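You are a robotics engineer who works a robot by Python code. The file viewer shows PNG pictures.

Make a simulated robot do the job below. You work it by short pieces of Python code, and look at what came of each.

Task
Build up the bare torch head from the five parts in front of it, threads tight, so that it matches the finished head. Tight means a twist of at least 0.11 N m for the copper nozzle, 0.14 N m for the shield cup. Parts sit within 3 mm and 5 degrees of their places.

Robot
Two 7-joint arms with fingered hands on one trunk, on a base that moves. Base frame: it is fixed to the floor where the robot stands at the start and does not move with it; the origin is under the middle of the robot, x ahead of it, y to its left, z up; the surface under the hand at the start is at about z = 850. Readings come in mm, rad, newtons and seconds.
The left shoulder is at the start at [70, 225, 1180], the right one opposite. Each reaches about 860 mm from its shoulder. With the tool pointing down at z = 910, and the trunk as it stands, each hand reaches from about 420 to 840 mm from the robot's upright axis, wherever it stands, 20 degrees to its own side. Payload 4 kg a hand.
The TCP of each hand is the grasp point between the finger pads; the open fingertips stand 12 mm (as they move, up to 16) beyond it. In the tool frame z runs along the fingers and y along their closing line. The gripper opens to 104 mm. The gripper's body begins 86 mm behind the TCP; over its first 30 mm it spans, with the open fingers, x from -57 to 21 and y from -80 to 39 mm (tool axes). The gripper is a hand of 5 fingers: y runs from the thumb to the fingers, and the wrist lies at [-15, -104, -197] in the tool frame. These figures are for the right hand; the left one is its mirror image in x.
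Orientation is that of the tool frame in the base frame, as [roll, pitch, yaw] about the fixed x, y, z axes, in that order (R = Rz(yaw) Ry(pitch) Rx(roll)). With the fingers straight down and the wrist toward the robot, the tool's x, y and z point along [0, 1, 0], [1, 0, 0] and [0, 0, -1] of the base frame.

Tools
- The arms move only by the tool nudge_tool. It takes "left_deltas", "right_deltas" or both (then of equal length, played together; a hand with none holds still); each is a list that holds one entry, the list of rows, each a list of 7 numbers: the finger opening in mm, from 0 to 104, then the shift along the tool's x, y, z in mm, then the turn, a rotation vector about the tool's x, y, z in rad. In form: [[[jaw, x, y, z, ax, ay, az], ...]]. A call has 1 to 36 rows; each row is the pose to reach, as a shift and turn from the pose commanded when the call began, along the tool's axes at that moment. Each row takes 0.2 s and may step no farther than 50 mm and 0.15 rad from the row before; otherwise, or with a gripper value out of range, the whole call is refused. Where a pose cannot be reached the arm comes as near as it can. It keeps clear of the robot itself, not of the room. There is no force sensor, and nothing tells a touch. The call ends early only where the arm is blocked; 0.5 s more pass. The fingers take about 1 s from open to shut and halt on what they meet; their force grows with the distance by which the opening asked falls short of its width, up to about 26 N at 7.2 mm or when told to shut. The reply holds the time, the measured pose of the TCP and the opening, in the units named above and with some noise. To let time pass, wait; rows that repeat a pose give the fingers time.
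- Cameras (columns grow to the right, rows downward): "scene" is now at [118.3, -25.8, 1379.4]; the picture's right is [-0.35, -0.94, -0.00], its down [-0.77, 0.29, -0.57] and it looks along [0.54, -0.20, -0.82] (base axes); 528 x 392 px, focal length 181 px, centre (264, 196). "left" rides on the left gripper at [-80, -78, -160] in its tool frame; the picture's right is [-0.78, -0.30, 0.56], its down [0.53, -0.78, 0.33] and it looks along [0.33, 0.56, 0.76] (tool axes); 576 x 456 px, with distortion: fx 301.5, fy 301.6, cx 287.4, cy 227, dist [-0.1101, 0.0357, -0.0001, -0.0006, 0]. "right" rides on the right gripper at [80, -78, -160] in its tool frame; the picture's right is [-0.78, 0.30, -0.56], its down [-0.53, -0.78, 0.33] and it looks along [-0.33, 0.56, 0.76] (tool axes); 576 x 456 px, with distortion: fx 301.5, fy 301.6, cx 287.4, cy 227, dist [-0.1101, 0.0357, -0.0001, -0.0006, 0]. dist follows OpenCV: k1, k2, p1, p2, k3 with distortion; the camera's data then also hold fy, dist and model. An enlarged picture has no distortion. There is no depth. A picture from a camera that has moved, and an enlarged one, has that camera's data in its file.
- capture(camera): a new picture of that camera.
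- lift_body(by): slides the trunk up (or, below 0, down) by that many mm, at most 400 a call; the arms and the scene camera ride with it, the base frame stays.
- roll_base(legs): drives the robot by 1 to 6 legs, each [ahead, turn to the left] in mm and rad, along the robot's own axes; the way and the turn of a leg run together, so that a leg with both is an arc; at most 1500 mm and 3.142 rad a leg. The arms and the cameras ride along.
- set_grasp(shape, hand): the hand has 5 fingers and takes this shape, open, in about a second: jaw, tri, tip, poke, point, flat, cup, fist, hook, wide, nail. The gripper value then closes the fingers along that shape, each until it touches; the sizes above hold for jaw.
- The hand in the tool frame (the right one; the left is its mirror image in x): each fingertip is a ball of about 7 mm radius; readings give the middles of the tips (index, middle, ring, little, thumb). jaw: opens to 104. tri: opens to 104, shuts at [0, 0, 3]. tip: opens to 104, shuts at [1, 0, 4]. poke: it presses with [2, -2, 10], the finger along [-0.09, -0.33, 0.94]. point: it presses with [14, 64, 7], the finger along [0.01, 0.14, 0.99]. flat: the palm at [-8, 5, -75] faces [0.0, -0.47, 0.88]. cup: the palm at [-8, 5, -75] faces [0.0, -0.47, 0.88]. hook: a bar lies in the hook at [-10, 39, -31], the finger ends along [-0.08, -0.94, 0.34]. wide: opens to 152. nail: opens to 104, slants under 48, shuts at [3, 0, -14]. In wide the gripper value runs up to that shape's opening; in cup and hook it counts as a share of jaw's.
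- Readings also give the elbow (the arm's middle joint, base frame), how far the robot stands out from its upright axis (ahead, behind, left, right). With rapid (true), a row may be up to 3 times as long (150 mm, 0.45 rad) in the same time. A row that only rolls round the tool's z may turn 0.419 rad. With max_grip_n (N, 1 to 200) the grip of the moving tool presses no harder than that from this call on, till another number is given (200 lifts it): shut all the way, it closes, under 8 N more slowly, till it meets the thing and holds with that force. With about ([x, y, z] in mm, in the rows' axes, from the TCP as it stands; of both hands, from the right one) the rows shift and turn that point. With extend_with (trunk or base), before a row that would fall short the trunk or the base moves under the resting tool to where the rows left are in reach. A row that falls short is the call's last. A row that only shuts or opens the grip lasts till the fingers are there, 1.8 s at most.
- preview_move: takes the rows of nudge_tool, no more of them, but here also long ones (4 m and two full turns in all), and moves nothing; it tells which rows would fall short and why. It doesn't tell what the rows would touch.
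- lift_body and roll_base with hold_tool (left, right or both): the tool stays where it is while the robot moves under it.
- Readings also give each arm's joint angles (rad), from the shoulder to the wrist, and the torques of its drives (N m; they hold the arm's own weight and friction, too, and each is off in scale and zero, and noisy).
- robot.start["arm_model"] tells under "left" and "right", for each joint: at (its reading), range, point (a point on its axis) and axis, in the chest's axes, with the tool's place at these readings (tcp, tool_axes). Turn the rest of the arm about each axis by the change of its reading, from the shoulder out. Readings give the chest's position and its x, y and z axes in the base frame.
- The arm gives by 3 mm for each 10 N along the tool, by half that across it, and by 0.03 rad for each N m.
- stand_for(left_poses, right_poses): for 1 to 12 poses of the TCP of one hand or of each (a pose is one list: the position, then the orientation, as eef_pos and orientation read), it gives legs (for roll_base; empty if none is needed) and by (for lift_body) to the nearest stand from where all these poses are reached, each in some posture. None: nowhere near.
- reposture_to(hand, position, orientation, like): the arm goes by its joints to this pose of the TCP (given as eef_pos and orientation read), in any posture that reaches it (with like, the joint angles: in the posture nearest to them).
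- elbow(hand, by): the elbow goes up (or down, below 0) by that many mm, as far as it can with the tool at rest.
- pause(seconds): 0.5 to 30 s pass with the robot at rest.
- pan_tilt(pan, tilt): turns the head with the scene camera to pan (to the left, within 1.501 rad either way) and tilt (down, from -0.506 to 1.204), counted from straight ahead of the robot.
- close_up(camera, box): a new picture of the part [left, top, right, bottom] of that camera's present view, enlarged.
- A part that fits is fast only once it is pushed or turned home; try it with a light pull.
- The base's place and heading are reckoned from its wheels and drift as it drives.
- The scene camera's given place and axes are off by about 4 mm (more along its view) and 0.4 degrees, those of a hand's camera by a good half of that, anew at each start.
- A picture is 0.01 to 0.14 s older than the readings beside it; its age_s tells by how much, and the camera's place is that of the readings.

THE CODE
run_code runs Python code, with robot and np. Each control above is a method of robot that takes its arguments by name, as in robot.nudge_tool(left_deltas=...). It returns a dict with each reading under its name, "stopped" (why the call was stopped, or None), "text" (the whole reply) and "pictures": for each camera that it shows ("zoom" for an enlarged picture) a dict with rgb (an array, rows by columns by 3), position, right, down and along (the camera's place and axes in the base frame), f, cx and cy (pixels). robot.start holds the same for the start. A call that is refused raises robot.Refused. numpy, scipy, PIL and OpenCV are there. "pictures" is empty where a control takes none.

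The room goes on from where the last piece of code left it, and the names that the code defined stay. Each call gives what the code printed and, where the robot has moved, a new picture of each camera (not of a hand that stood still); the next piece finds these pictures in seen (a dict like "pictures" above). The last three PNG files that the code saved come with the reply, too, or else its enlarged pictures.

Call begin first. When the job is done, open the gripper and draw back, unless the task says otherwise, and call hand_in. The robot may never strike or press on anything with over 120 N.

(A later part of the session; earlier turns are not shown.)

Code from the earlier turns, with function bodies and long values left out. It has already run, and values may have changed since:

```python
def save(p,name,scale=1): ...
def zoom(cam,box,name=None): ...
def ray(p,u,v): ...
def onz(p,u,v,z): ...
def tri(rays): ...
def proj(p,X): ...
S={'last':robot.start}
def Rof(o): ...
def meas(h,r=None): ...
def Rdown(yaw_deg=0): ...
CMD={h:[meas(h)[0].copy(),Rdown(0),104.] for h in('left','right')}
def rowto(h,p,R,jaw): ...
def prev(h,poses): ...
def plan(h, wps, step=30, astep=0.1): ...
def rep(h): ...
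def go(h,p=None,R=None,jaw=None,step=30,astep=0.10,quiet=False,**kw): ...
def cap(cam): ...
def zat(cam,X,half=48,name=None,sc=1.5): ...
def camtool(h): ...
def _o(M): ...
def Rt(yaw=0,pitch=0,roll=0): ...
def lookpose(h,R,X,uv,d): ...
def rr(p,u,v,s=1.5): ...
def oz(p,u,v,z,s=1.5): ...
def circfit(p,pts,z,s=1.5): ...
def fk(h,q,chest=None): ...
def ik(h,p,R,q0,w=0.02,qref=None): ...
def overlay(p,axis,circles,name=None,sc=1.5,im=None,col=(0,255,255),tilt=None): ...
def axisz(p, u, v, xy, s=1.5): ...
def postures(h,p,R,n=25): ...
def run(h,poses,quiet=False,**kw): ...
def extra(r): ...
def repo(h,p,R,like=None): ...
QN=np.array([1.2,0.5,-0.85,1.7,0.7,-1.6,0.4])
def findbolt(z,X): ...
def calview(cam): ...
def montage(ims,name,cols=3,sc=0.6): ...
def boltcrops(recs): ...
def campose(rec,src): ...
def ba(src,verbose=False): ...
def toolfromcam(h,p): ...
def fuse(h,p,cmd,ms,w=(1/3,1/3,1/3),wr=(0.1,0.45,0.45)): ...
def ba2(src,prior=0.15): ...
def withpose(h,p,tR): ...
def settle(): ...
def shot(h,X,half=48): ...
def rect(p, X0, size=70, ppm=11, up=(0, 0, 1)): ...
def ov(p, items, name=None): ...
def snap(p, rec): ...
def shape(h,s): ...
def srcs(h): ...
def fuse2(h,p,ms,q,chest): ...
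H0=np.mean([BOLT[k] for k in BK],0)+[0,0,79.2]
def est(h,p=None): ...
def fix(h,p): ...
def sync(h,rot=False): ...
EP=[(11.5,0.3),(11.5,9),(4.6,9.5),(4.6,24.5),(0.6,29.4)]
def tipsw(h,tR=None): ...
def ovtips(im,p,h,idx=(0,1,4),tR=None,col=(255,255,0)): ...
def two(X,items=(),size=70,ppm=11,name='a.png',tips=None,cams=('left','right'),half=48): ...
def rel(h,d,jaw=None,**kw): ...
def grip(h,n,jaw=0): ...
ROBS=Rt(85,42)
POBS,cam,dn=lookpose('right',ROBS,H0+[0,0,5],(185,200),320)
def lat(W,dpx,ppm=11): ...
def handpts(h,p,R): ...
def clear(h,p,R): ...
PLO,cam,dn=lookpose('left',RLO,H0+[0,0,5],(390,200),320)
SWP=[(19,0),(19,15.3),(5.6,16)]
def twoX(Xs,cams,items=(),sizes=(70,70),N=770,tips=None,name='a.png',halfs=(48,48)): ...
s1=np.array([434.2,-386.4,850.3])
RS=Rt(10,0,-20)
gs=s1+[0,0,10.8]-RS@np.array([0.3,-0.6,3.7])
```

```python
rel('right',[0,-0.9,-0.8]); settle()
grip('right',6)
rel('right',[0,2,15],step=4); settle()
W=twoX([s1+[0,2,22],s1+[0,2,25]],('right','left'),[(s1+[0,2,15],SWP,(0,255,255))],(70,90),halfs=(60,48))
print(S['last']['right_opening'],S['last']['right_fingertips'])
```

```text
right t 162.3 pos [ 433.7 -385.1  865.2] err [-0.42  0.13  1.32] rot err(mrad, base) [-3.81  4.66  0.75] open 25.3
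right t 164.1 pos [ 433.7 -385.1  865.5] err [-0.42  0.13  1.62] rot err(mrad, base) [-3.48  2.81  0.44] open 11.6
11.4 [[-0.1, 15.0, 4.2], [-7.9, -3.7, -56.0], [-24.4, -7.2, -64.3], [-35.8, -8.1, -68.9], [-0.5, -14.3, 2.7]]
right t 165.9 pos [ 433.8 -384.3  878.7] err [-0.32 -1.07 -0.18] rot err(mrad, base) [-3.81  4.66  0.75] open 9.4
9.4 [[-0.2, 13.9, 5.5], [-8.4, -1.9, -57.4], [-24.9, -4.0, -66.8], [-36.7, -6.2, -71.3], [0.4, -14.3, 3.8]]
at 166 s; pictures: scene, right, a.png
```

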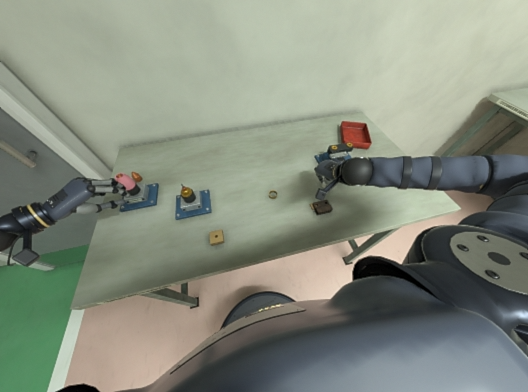

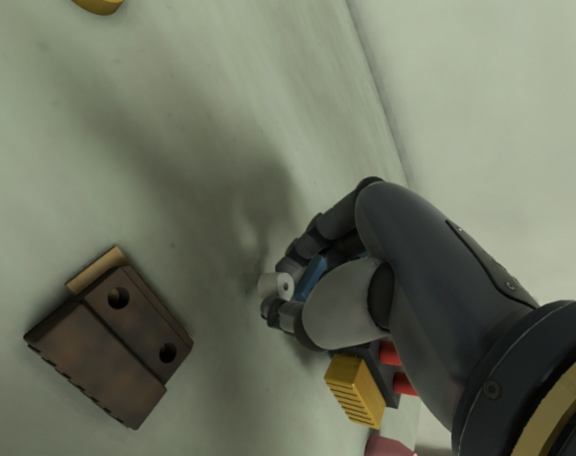

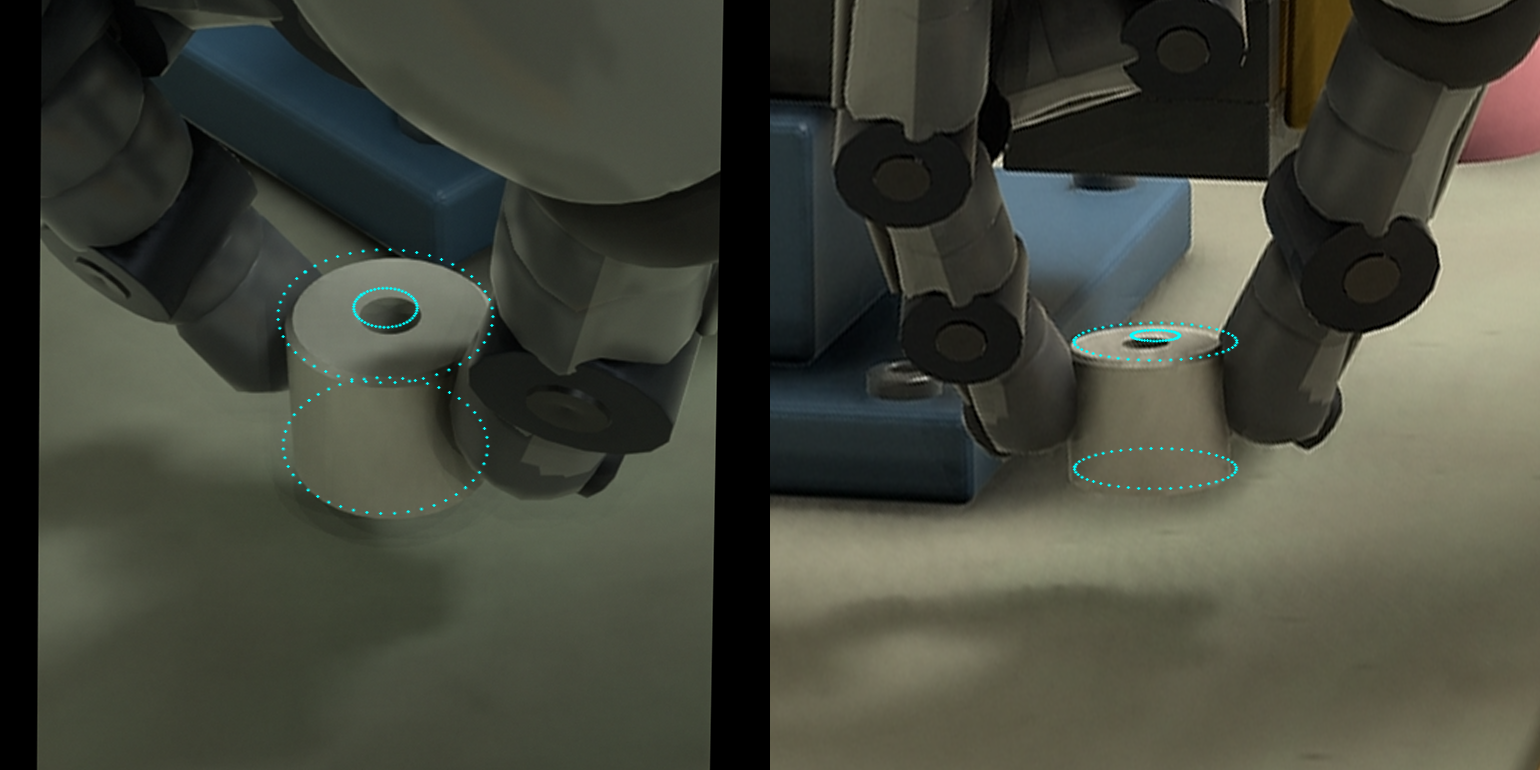

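```python
t,R=est('right'); 
B,e=tri([ray(W[0],390,314),ray(W[1],1147-770,341)]); print('top centre',B,e); OFF=R.T@(B-t); print(OFF)
rel('right',[0,35,130],step=12)
RP_=Rt(70,0,-20)
tgt=H0+[0,0,30+12+16]-RP_@OFF; print(tgt)
print(prev('right',[([480,-200,1030],Rt(35,0,-20)),(tgt+[0,0,30],RP_),(tgt-[0,0,42],RP_)]))
go('right',[480,-200,1030],Rt(35,0,-20),step=20,astep=0.06); print(S['last']['right_joint angles'])
go('right',tgt+[0,0,30],RP_,step=20,astep=0.06); print(S['last']['right_joint angles'])
go('right',tgt,step=8); sync('right')
W=two(H0+[0,0,35],[(H0,EP,(0,255,255))],size=70,cams=('right','left'))
```

```text
top centre [ 434.9  -385.58  879.96] [0.4607589473097154, 0.4607589473097099]
[-1.95  0.3  -0.36]
right t 169.3 pos [ 434.3 -349.7 1009.8] err [ 0.18 -1.47  0.92] rot err(mrad, base) [-1.51  3.16  3.44] open 9.4
[532.52  93.43 998.8 ]
every row is in reach
right fingertips at the last pose, as now bent (base frame): [[537.0, 105.0, 951.0], [519.0, 95.0, 1013.0], [531.0, 89.0, 1027.0], [539.0, 84.0, 1035.0], [528.0, 79.0, 952.0]]
right t 171.4 pos [ 479.7 -201.  1029.1] err [-0.3 -1.  -0.9] rot err(mrad, base) [-0.53  2.61  3.45] open 9.4
[1.47, 1.063, -1.384, 2.314, 0.967, -1.326, 0.564]
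right t 174.9 pos [ 531.    93.5 1027.8] err [-1.52  0.07 -1.  ] rot err(mrad, base) [-3.36  3.41  2.91] open 10.3
[1.513, 0.26, -1.45, 1.731, 1.065, -1.129, 0.206]
right t 176.0 pos [532.   93.1 998.6] err [-0.52 -0.33 -0.2 ] rot err(mrad, base) [-0.91  4.65  1.59] open 12.1
sync right [-0.76 -0.83 -0.72] [-1.92  3.48  1.03]
at 176 s; pictures: scene, right, a.png
```

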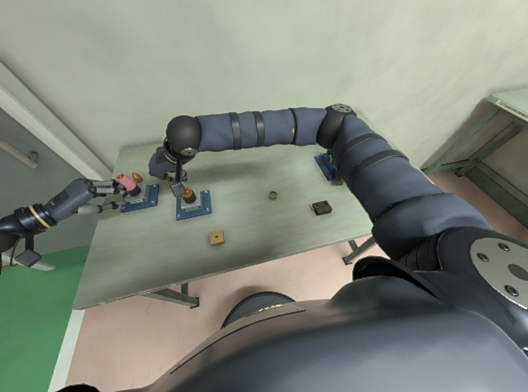

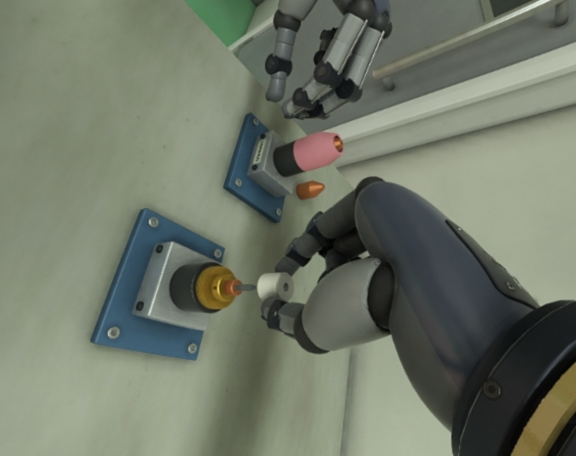

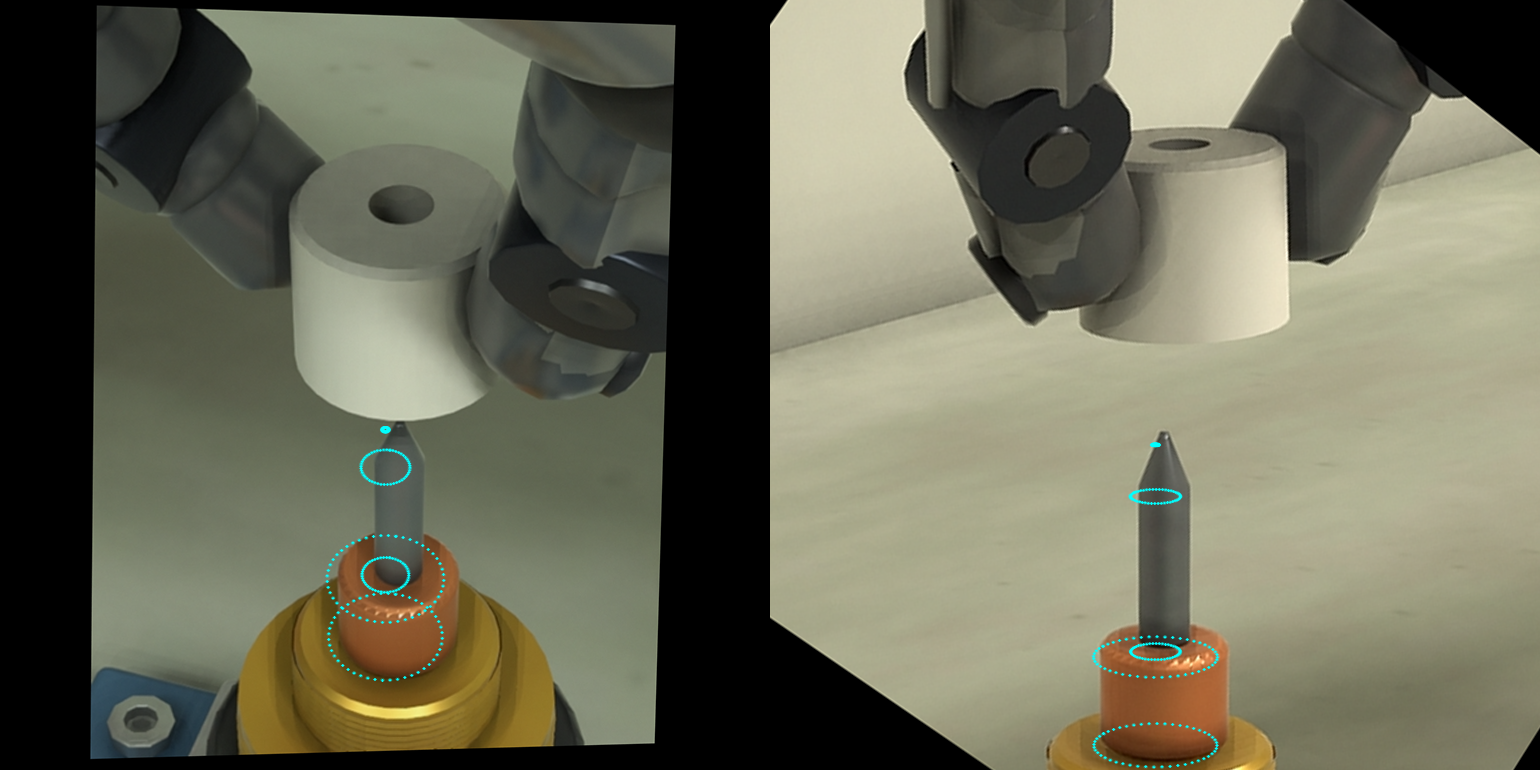

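```python
d=lat(W,[2,16]); print(d)
rel('right',[-d[0],-d[1],-6],step=3); rel('right',[0,0,-11],step=3); settle()
W=two(H0+[0,0,25],[],size=50,ppm=15,cams=('right','left'))
```

```text
[-1.43 -0.45]
right t 177.5 pos [532.4  93.  990.6] err [-0.79 -0.05 -1.48] rot err(mrad, base) [-0.91  4.65  1.59] open 12.8
right t 178.9 pos [532.   93.6 980.3] err [-1.19  0.55 -0.78] rot err(mrad, base) [-1.59  2.77  1.59] open 12.7
at 179 s; pictures: scene, right, a.png
```

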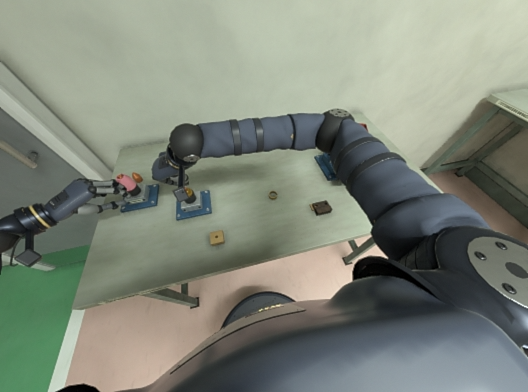

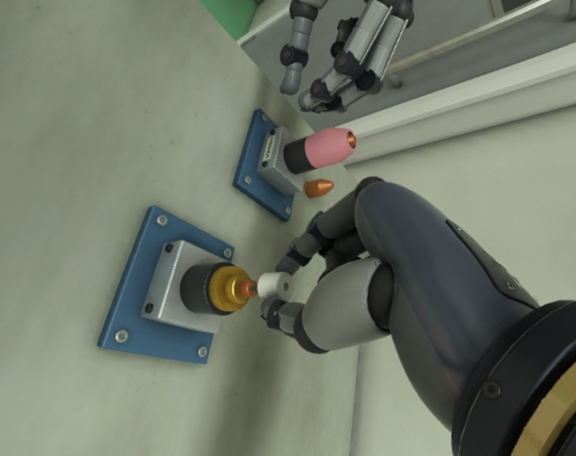

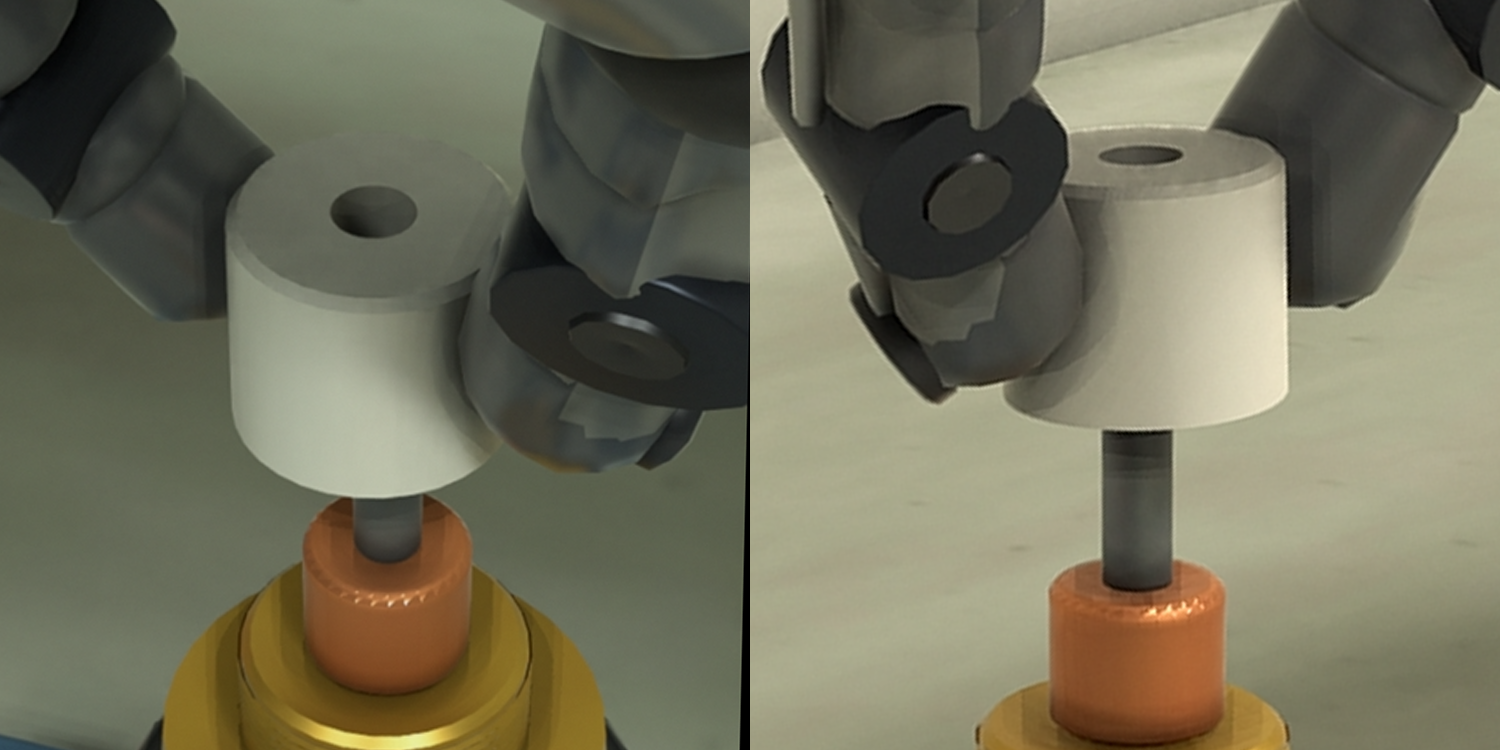

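```python
d=lat(W,[-13,6],15); print(d)
rel('right',[-d[0],-d[1],-2]); rel('right',[0,0,-9],step=1.5); settle()
W=two(H0+[0,0,18],[],size=50,ppm=15,cams=('right','left'))
```

```text
[-0.91  0.72]
right t 180.0 pos [533.8  93.1 979. ] err [-0.3   0.77 -0.08] rot err(mrad, base) [-1.59  2.77  3.59] open 12.8
right t 181.5 pos [532.5  92.7 969.6] err [-1.6   0.37 -0.48] rot err(mrad, base) [-0.91  4.65  1.59] open 10.6
at 182 s; pictures: scene, right, a.png
```

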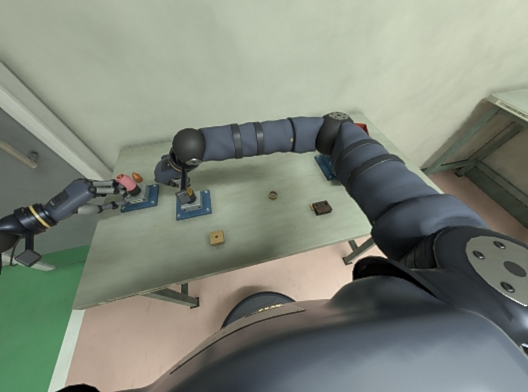

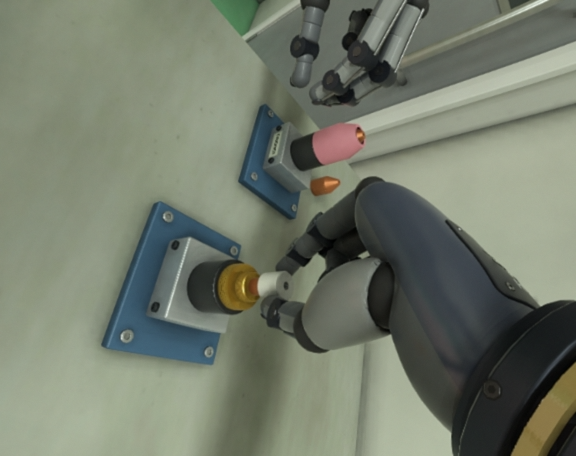

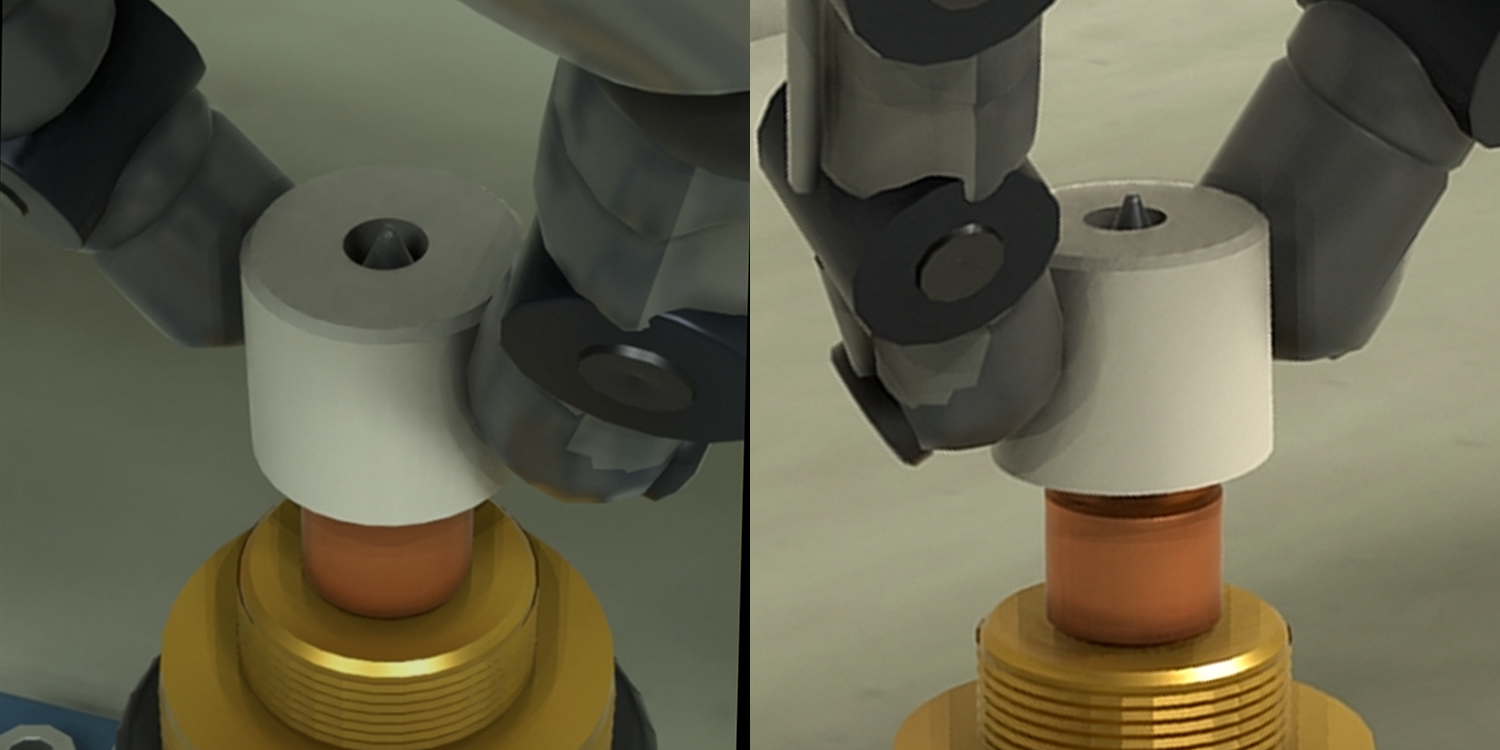

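```python
print(S['last']['right_joint torques'])
rel('right',[0,0,-12.5],step=1.5); settle(); print(S['last']['right_joint torques'],est('right')[0])
W=two(H0+[0,0,12],[],size=50,ppm=15,cams=('right','left'))
```

```text
[15.28, -0.66, 7.44, 0.65, -0.51, 0.81, 0.05]
right t 184.2 pos [533.5  92.5 956.7] err [-0.6   0.17 -0.88] rot err(mrad, base) [-1.59  2.77  1.59] open 12.2
[15.5, -1.7, 7.31, 0.53, -0.42, 0.75, 0.07] [533.    92.81 957.16]
at 185 s; pictures: scene, right, a.png
```

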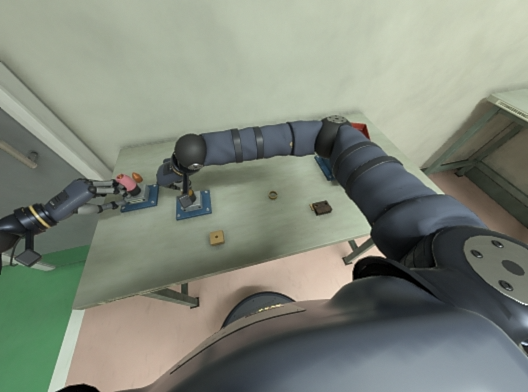

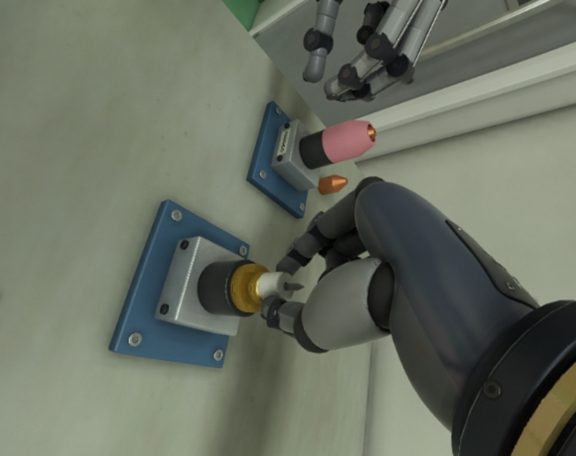

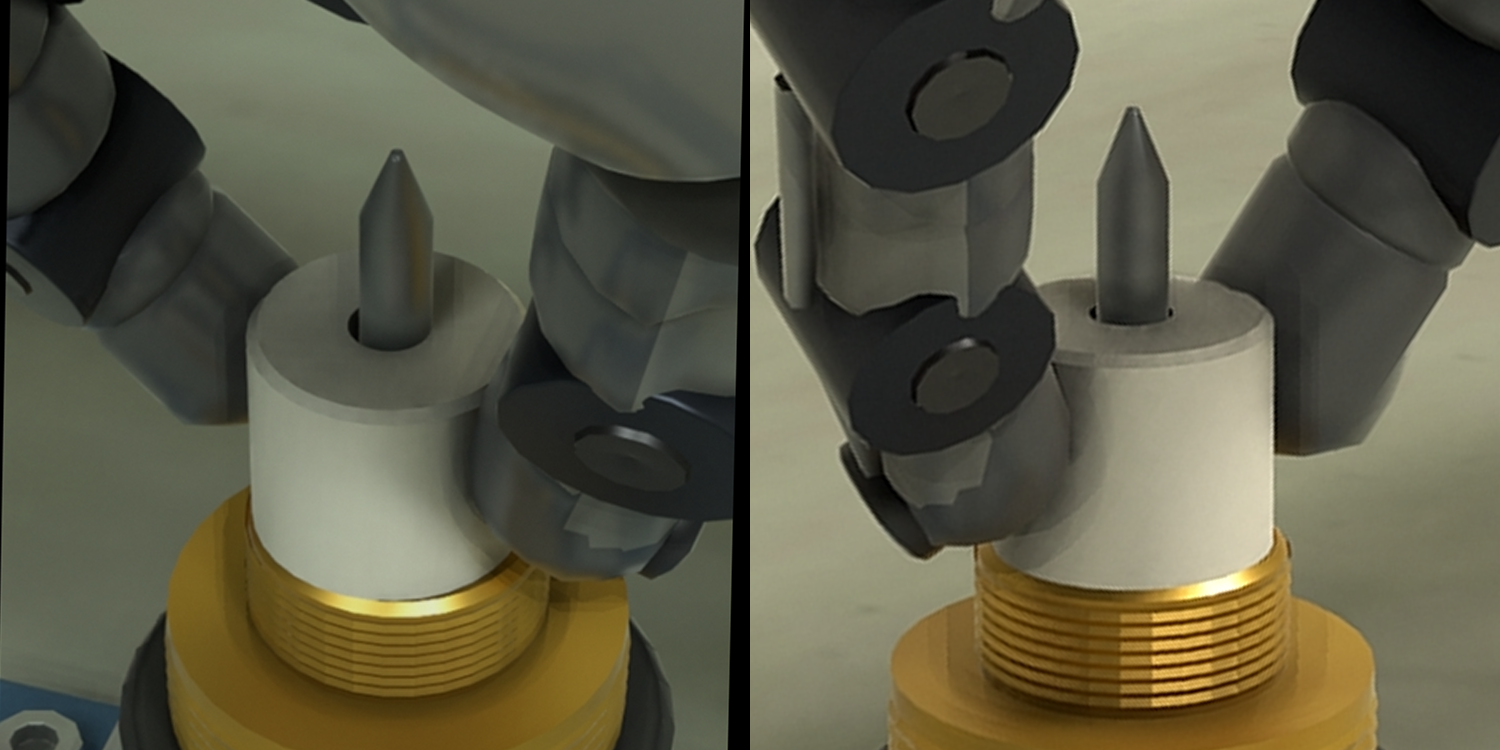

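```python
d=lat(W,[-6,-1],15)
rel('right',[-d[0],-d[1],-1.0]); settle(); print(S['last']['right_joint torques'])
go('right',jaw=34); settle(); rel('right',[0,0,45],step=6); settle()
W=two(H0+[0,0,12],[(H0,SWP,(0,255,255))],size=50,ppm=15,cams=('right','left'))
```

```text
right t 185.7 pos [532.1  92.9 955.6] err [-2.15  0.95 -0.98] rot err(mrad, base) [-1.59  2.77  3.59] open 12.2
[14.98, -0.95, 6.43, 0.58, -0.26, 0.43, 0.03]
right t 187.7 pos [533.8  92.2 954.5] err [-0.45  0.25 -2.08] rot err(mrad, base) [-0.91  4.65  1.59] open 32.2
right t 190.2 pos [ 534.4   91.4 1003.1] err [ 0.15 -0.55  1.52] rot err(mrad, base) [-1.59  2.77  1.59] open 32.2
at 191 s; pictures: scene, right, a.png
```

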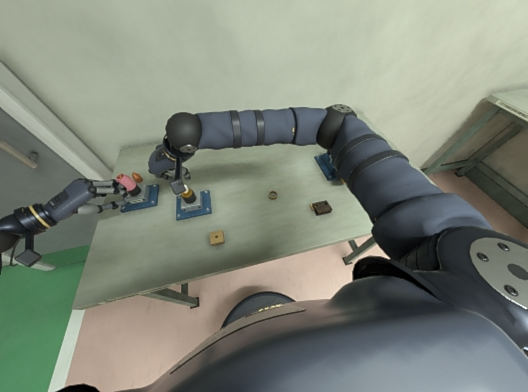

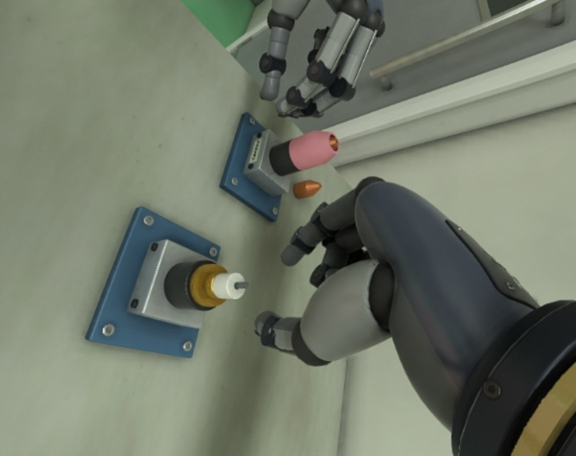

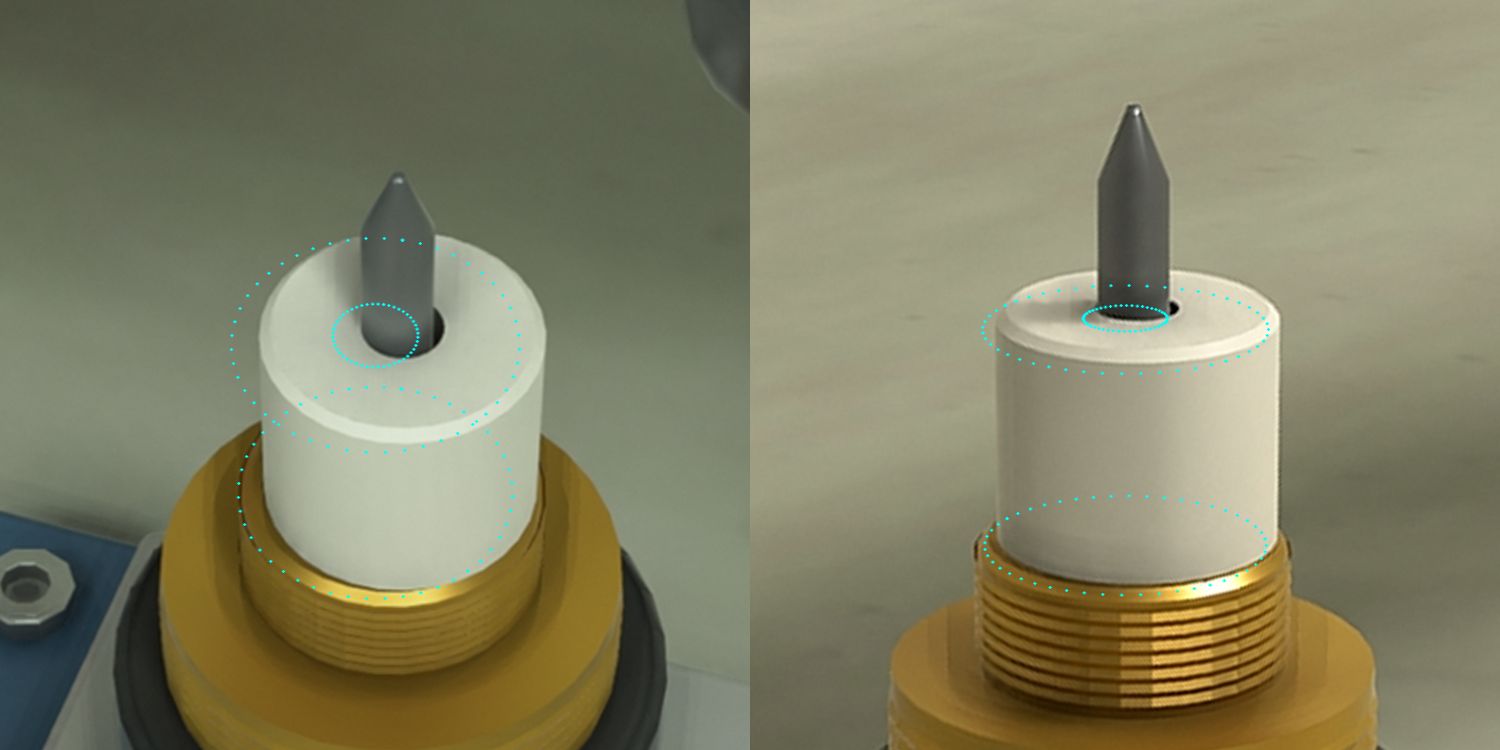

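```python
rel('right',[0,0,40]); go('right',[560,-60,1060],Rt(75,20),jaw=12); go('right',POBS+[0,0,30],ROBS); go('right',POBS,ROBS); print(S['last']['right_joint angles'])
RN=Rt(-38,0); N0=np.array([735,283.5,850.5])
for z in(872,1010): print(ik('left',np.array([735,283.5,z]),RN,QN))
go('left',PLO+[0,0,90],Rt(-55,30)); go('left',[690,260,1060],RN); shape('left','tri'); go('left',jaw=42); sync('left'); print(S['last']['left_joint angles'])
NP=[(26.8,0),(26.8,24),(8,42)]
F0=np.array([636.5,274,923.3]); CP=[(41,0),(41,29),(25.5,49),(19,49)]
W=two(N0+[0,0,20],[(N0,NP,(0,255,255))],size=60,ppm=12.5,name='a.png')
W2=two(F0+[0,0,25],[(F0,CP+[(8,52.5)],(0,255,255))],size=75,ppm=10,name='b.png')
```

```text
right t 191.5 pos [ 533.1   93.  1042. ] err [-1.15  1.05  0.42] rot err(mrad, base) [-3.36  3.41  2.91] open 32.2
right t 193.2 pos [ 559.6  -60.1 1063.2] err [-0.4 -0.1  3.2] rot err(mrad, base) [-6.06 -1.5   5.2 ] open 11.7
right t 194.7 pos [ 595.7  -50.8 1011.6] err [0.16 0.52 0.55] rot err(mrad, base) [-0.27  2.03  1.67] open 11.7
right t 195.3 pos [596.2 -51.8 981.8] err [ 0.66 -0.48  0.75] rot err(mrad, base) [-0.27  2.03  1.67] open 11.7
[0.913, 0.545, -0.834, 1.248, 2.218, -1.07, -1.328]
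(array([ 1.09,  0.39, -0.58,  0.63,  1.12, -1.11, -0.77]), np.float64(0.0001311848753763459), np.float64(0.5942483877463045))
(array([ 1.26,  0.45, -0.59,  0.79,  1.11, -1.35, -0.6 ]), np.float64(8.756501522135606e-05), np.float64(0.658649551752428))
left t 196.3 pos [ 529.3  250.5 1076.1] err [-0.24  1.59  0.13] rot err(mrad, base) [0.25 1.4  7.13] open 12.7
left t 198.2 pos [ 690.2  263.  1058.1] err [ 0.2  3.  -1.9] rot err(mrad, base) [3.   2.22 0.43] open 12.7
tri 95.6 [[-8.6, 57.1, 3.4], [8.3, 53.5, 4.5], [24.6, -6.9, -54.7], [36.5, -8.3, -61.4], [-0.7, -56.2, 3.0]] []
left t 200.9 pos [ 690.   262.9 1057.7] err [ 0.   2.9 -2.3] rot err(mrad, base) [3.   2.22 0.43] open 42.0
sync left [ 0.17  1.68 -2.42] [2.56 0.47 0.37]
[1.3, 0.639, -0.829, 1.136, 1.306, -1.365, -0.326]
at 201 s; pictures: scene, right, left, a.png, b.png
```

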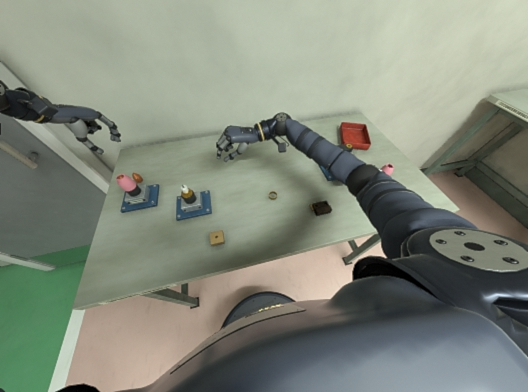

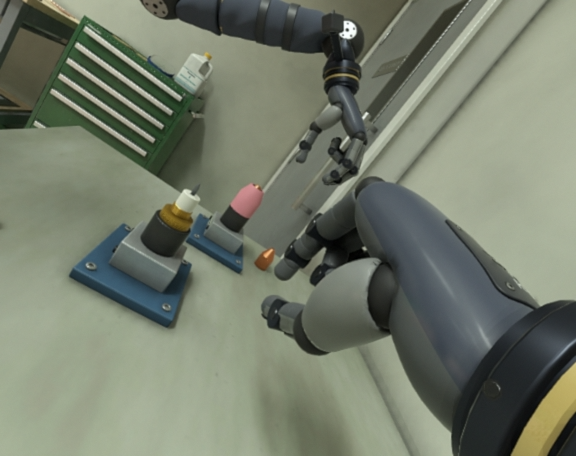

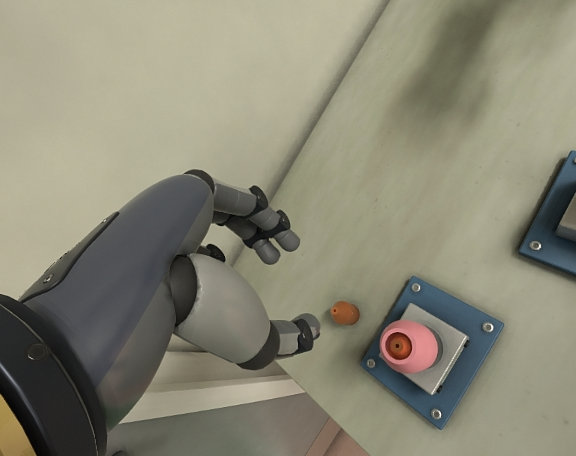

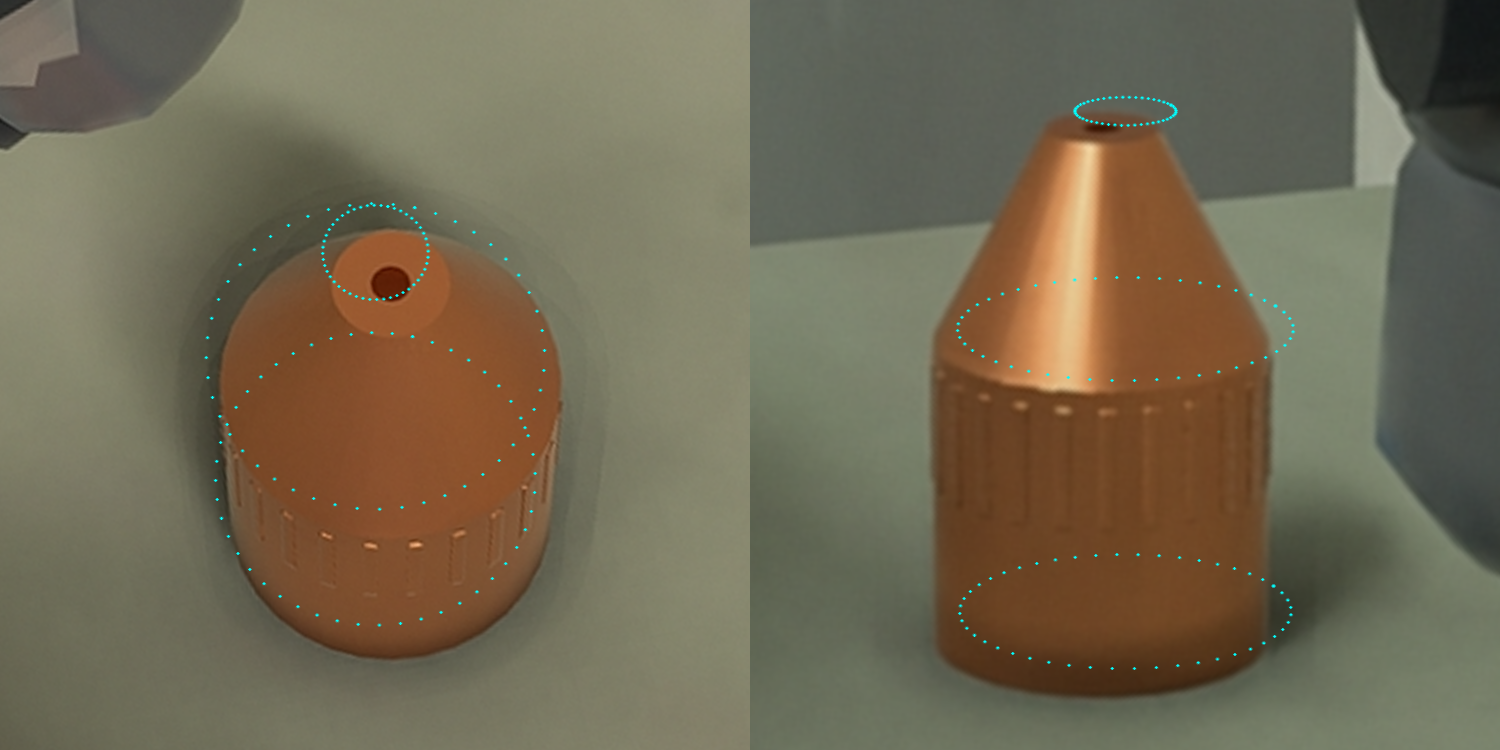

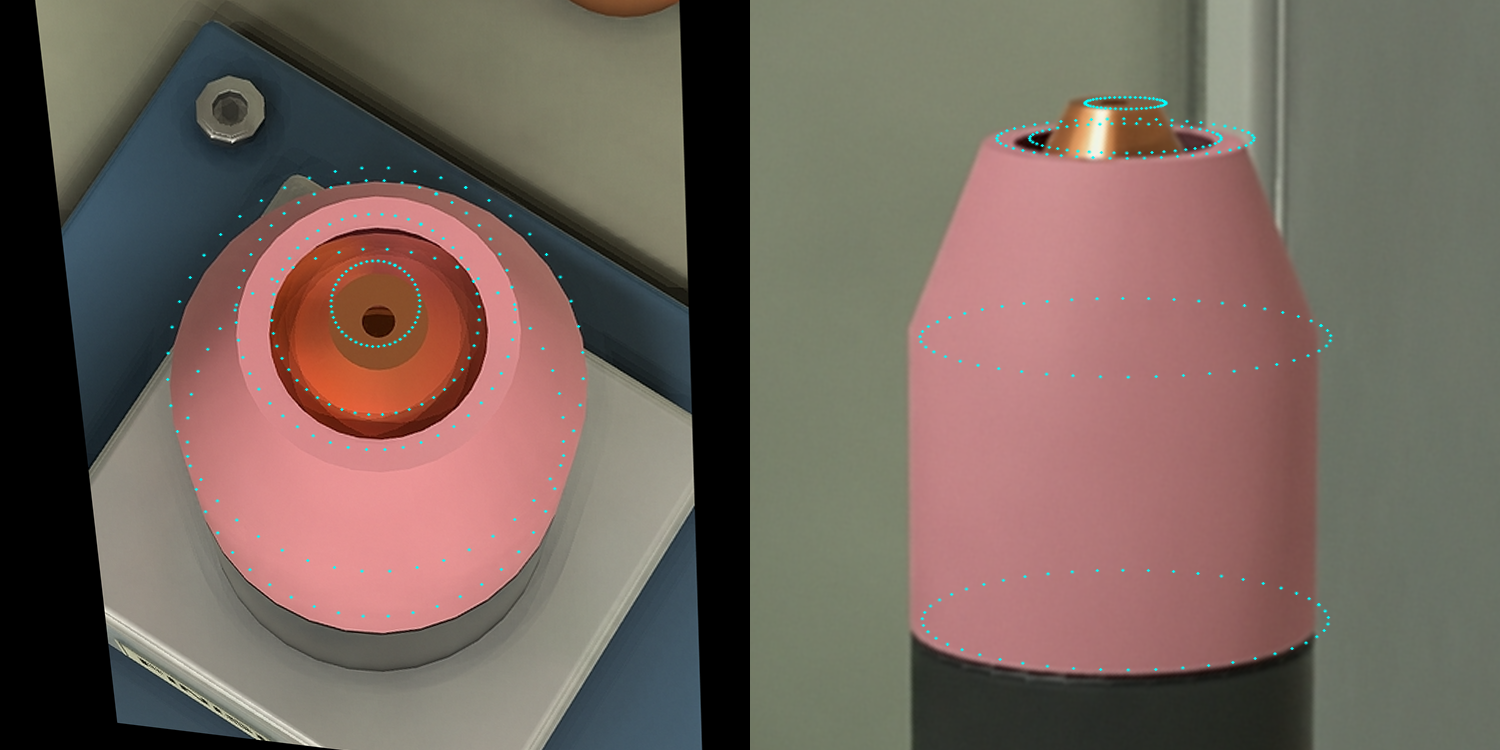

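```python
B,e=tri([ray(W[0],390,284),ray(W[1],1102-750,127)]); print('noz tip',B,e)
F,e=tri([ray(W2[0],378,322),ray(W2[1],1112-750,102)]); print('fin tip',F,e)
NP=[(26.7,0),(26.7,24.8),(9,42.7)]
N0=np.array([B[0],B[1],B[2]-42.7]); 
gn=N0+[0,0,17.5+3.7]-RN@np.array([0,0.4,0])
go('left',gn+[0,0,150],RN); go('left',gn+[0,0,60],RN,step=10); sync('left')
W=two(N0+[0,0,20],[(N0,NP,(0,255,255))],size=60,ppm=12.5,name='a.png')
save(rect(shot('right',[680,280,990],90),[680,280,990],260,3.2),'b.png')
```

```text
noz tip [732.53 281.88 892.02] [0.30123654219674695, 0.3012365421969661]
fin tip [634.92 272.96 976.08] [0.046524565552824235, 0.04652456555269858]
left t 202.3 pos [ 734.2  280.6 1021.9] err [ 1.99 -1.53  1.38] rot err(mrad, base) [ 2.21  2.83 -0.57] open 42.1
left t 204.5 pos [731.7 281.9 932.2] err [-0.51 -0.23  1.68] rot err(mrad, base) [3.17 0.81 1.43] open 42.1
sync left [ 0.41 -0.    2.45] [ 2.85 -0.43  0.74]
at 205 s; pictures: scene, left, a.png, b.png
```

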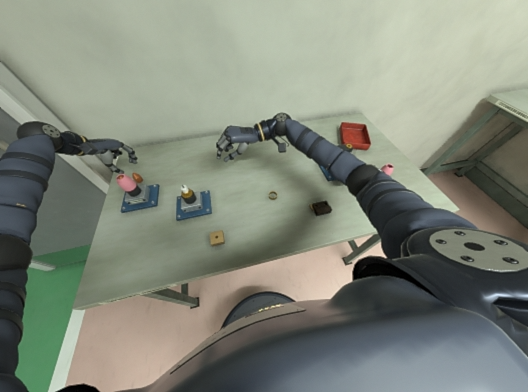

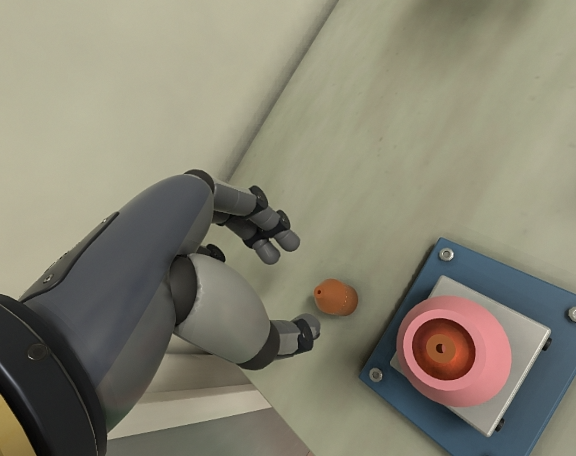

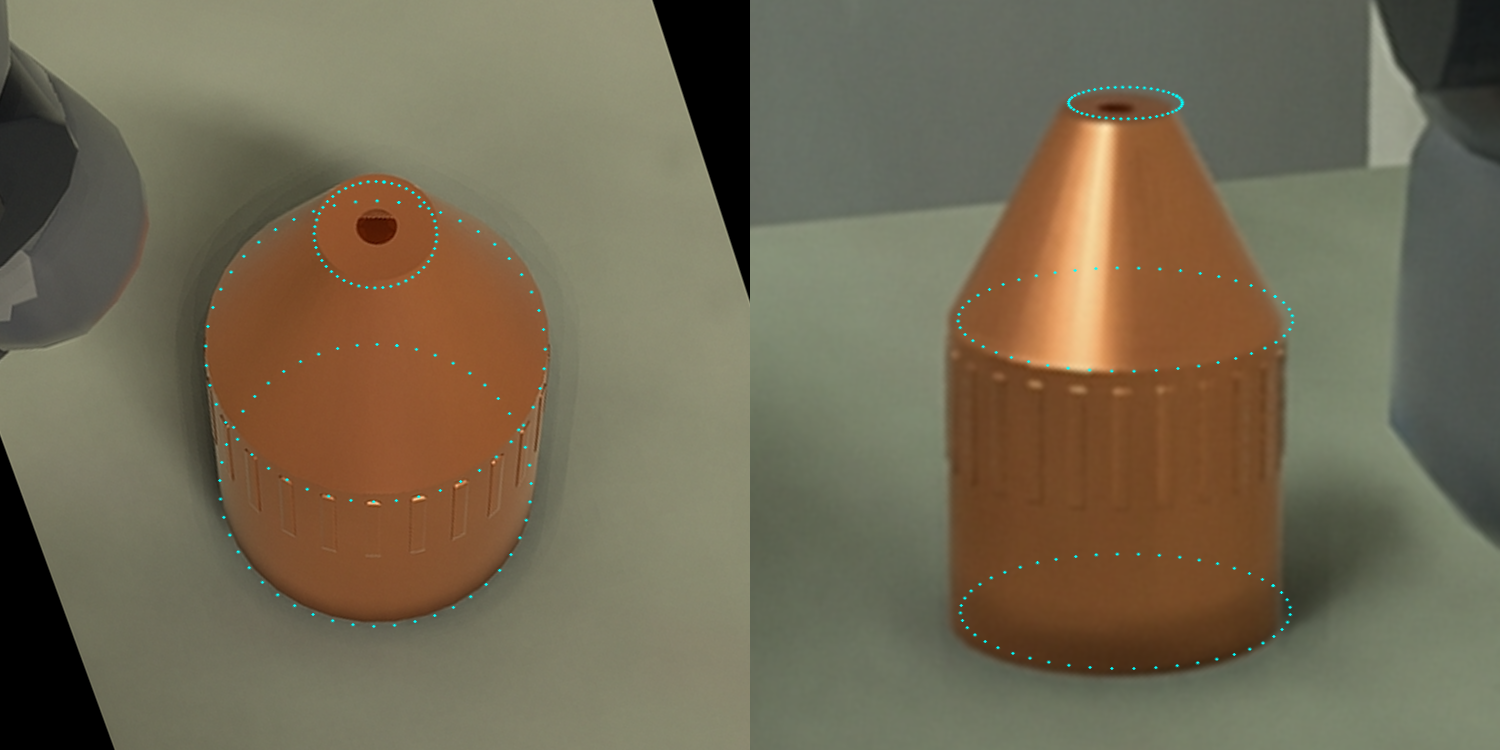

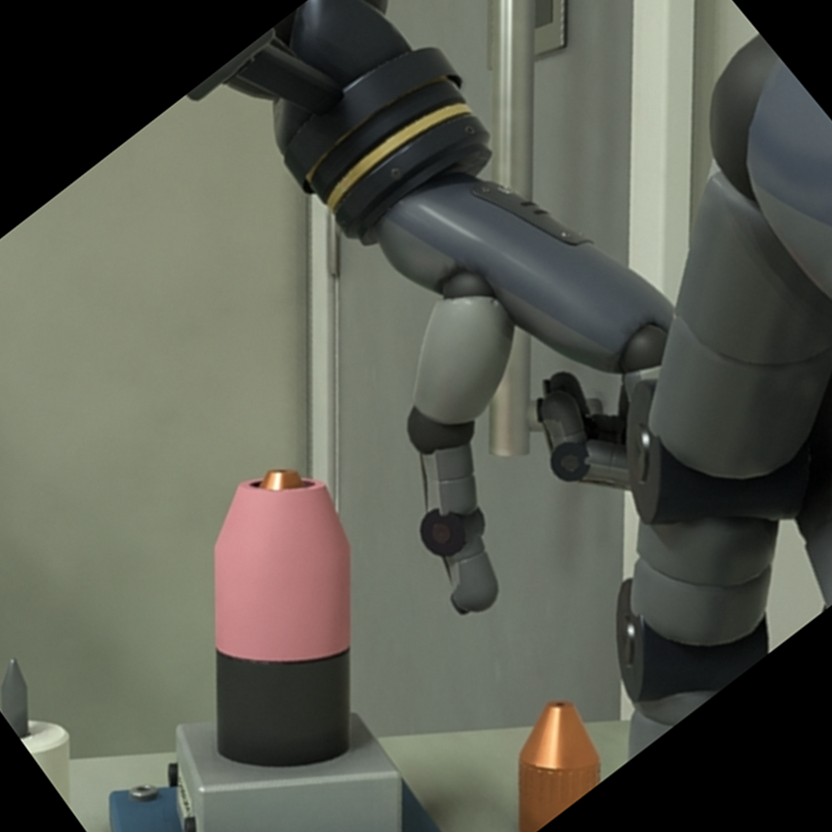

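```python
gn[2]=850.3+21
go('left',gn+[0,0,25],step=6); settle(); print(est('left')[0]-CMD['left'][0])
a=shot('left',N0+[0,0,20]); 
go('left',gn,step=5); settle(); print(est('left')[0]-CMD['left'][0],S['last']['left_joint torques'])
W=two(N0+[0,0,20],[(N0,NP,(0,255,255))],size=75,ppm=10,name='a.png',tips='left',half=56)
save(rect(shot('right',[680,280,960],90),[680,280,960],260,3.2),'b.png')
```

```text
left t 206.7 pos [731.9 282.2 896.7] err [-0.31  0.07  0.4 ] rot err(mrad, base) [ 1.94 -0.76  1.43] open 42.1
[-0.99 -0.43  0.37]
left t 208.6 pos [731.7 281.9 870.8] err [-0.51 -0.23 -0.5 ] rot err(mrad, base) [3.17 0.81 1.43] open 42.1
[-0.54 -0.67  0.47] [20.75, 3.78, 4.1, 4.14, 0.33, 0.65, 0.13]
at 209 s; pictures: scene, left, a.png, b.png
```

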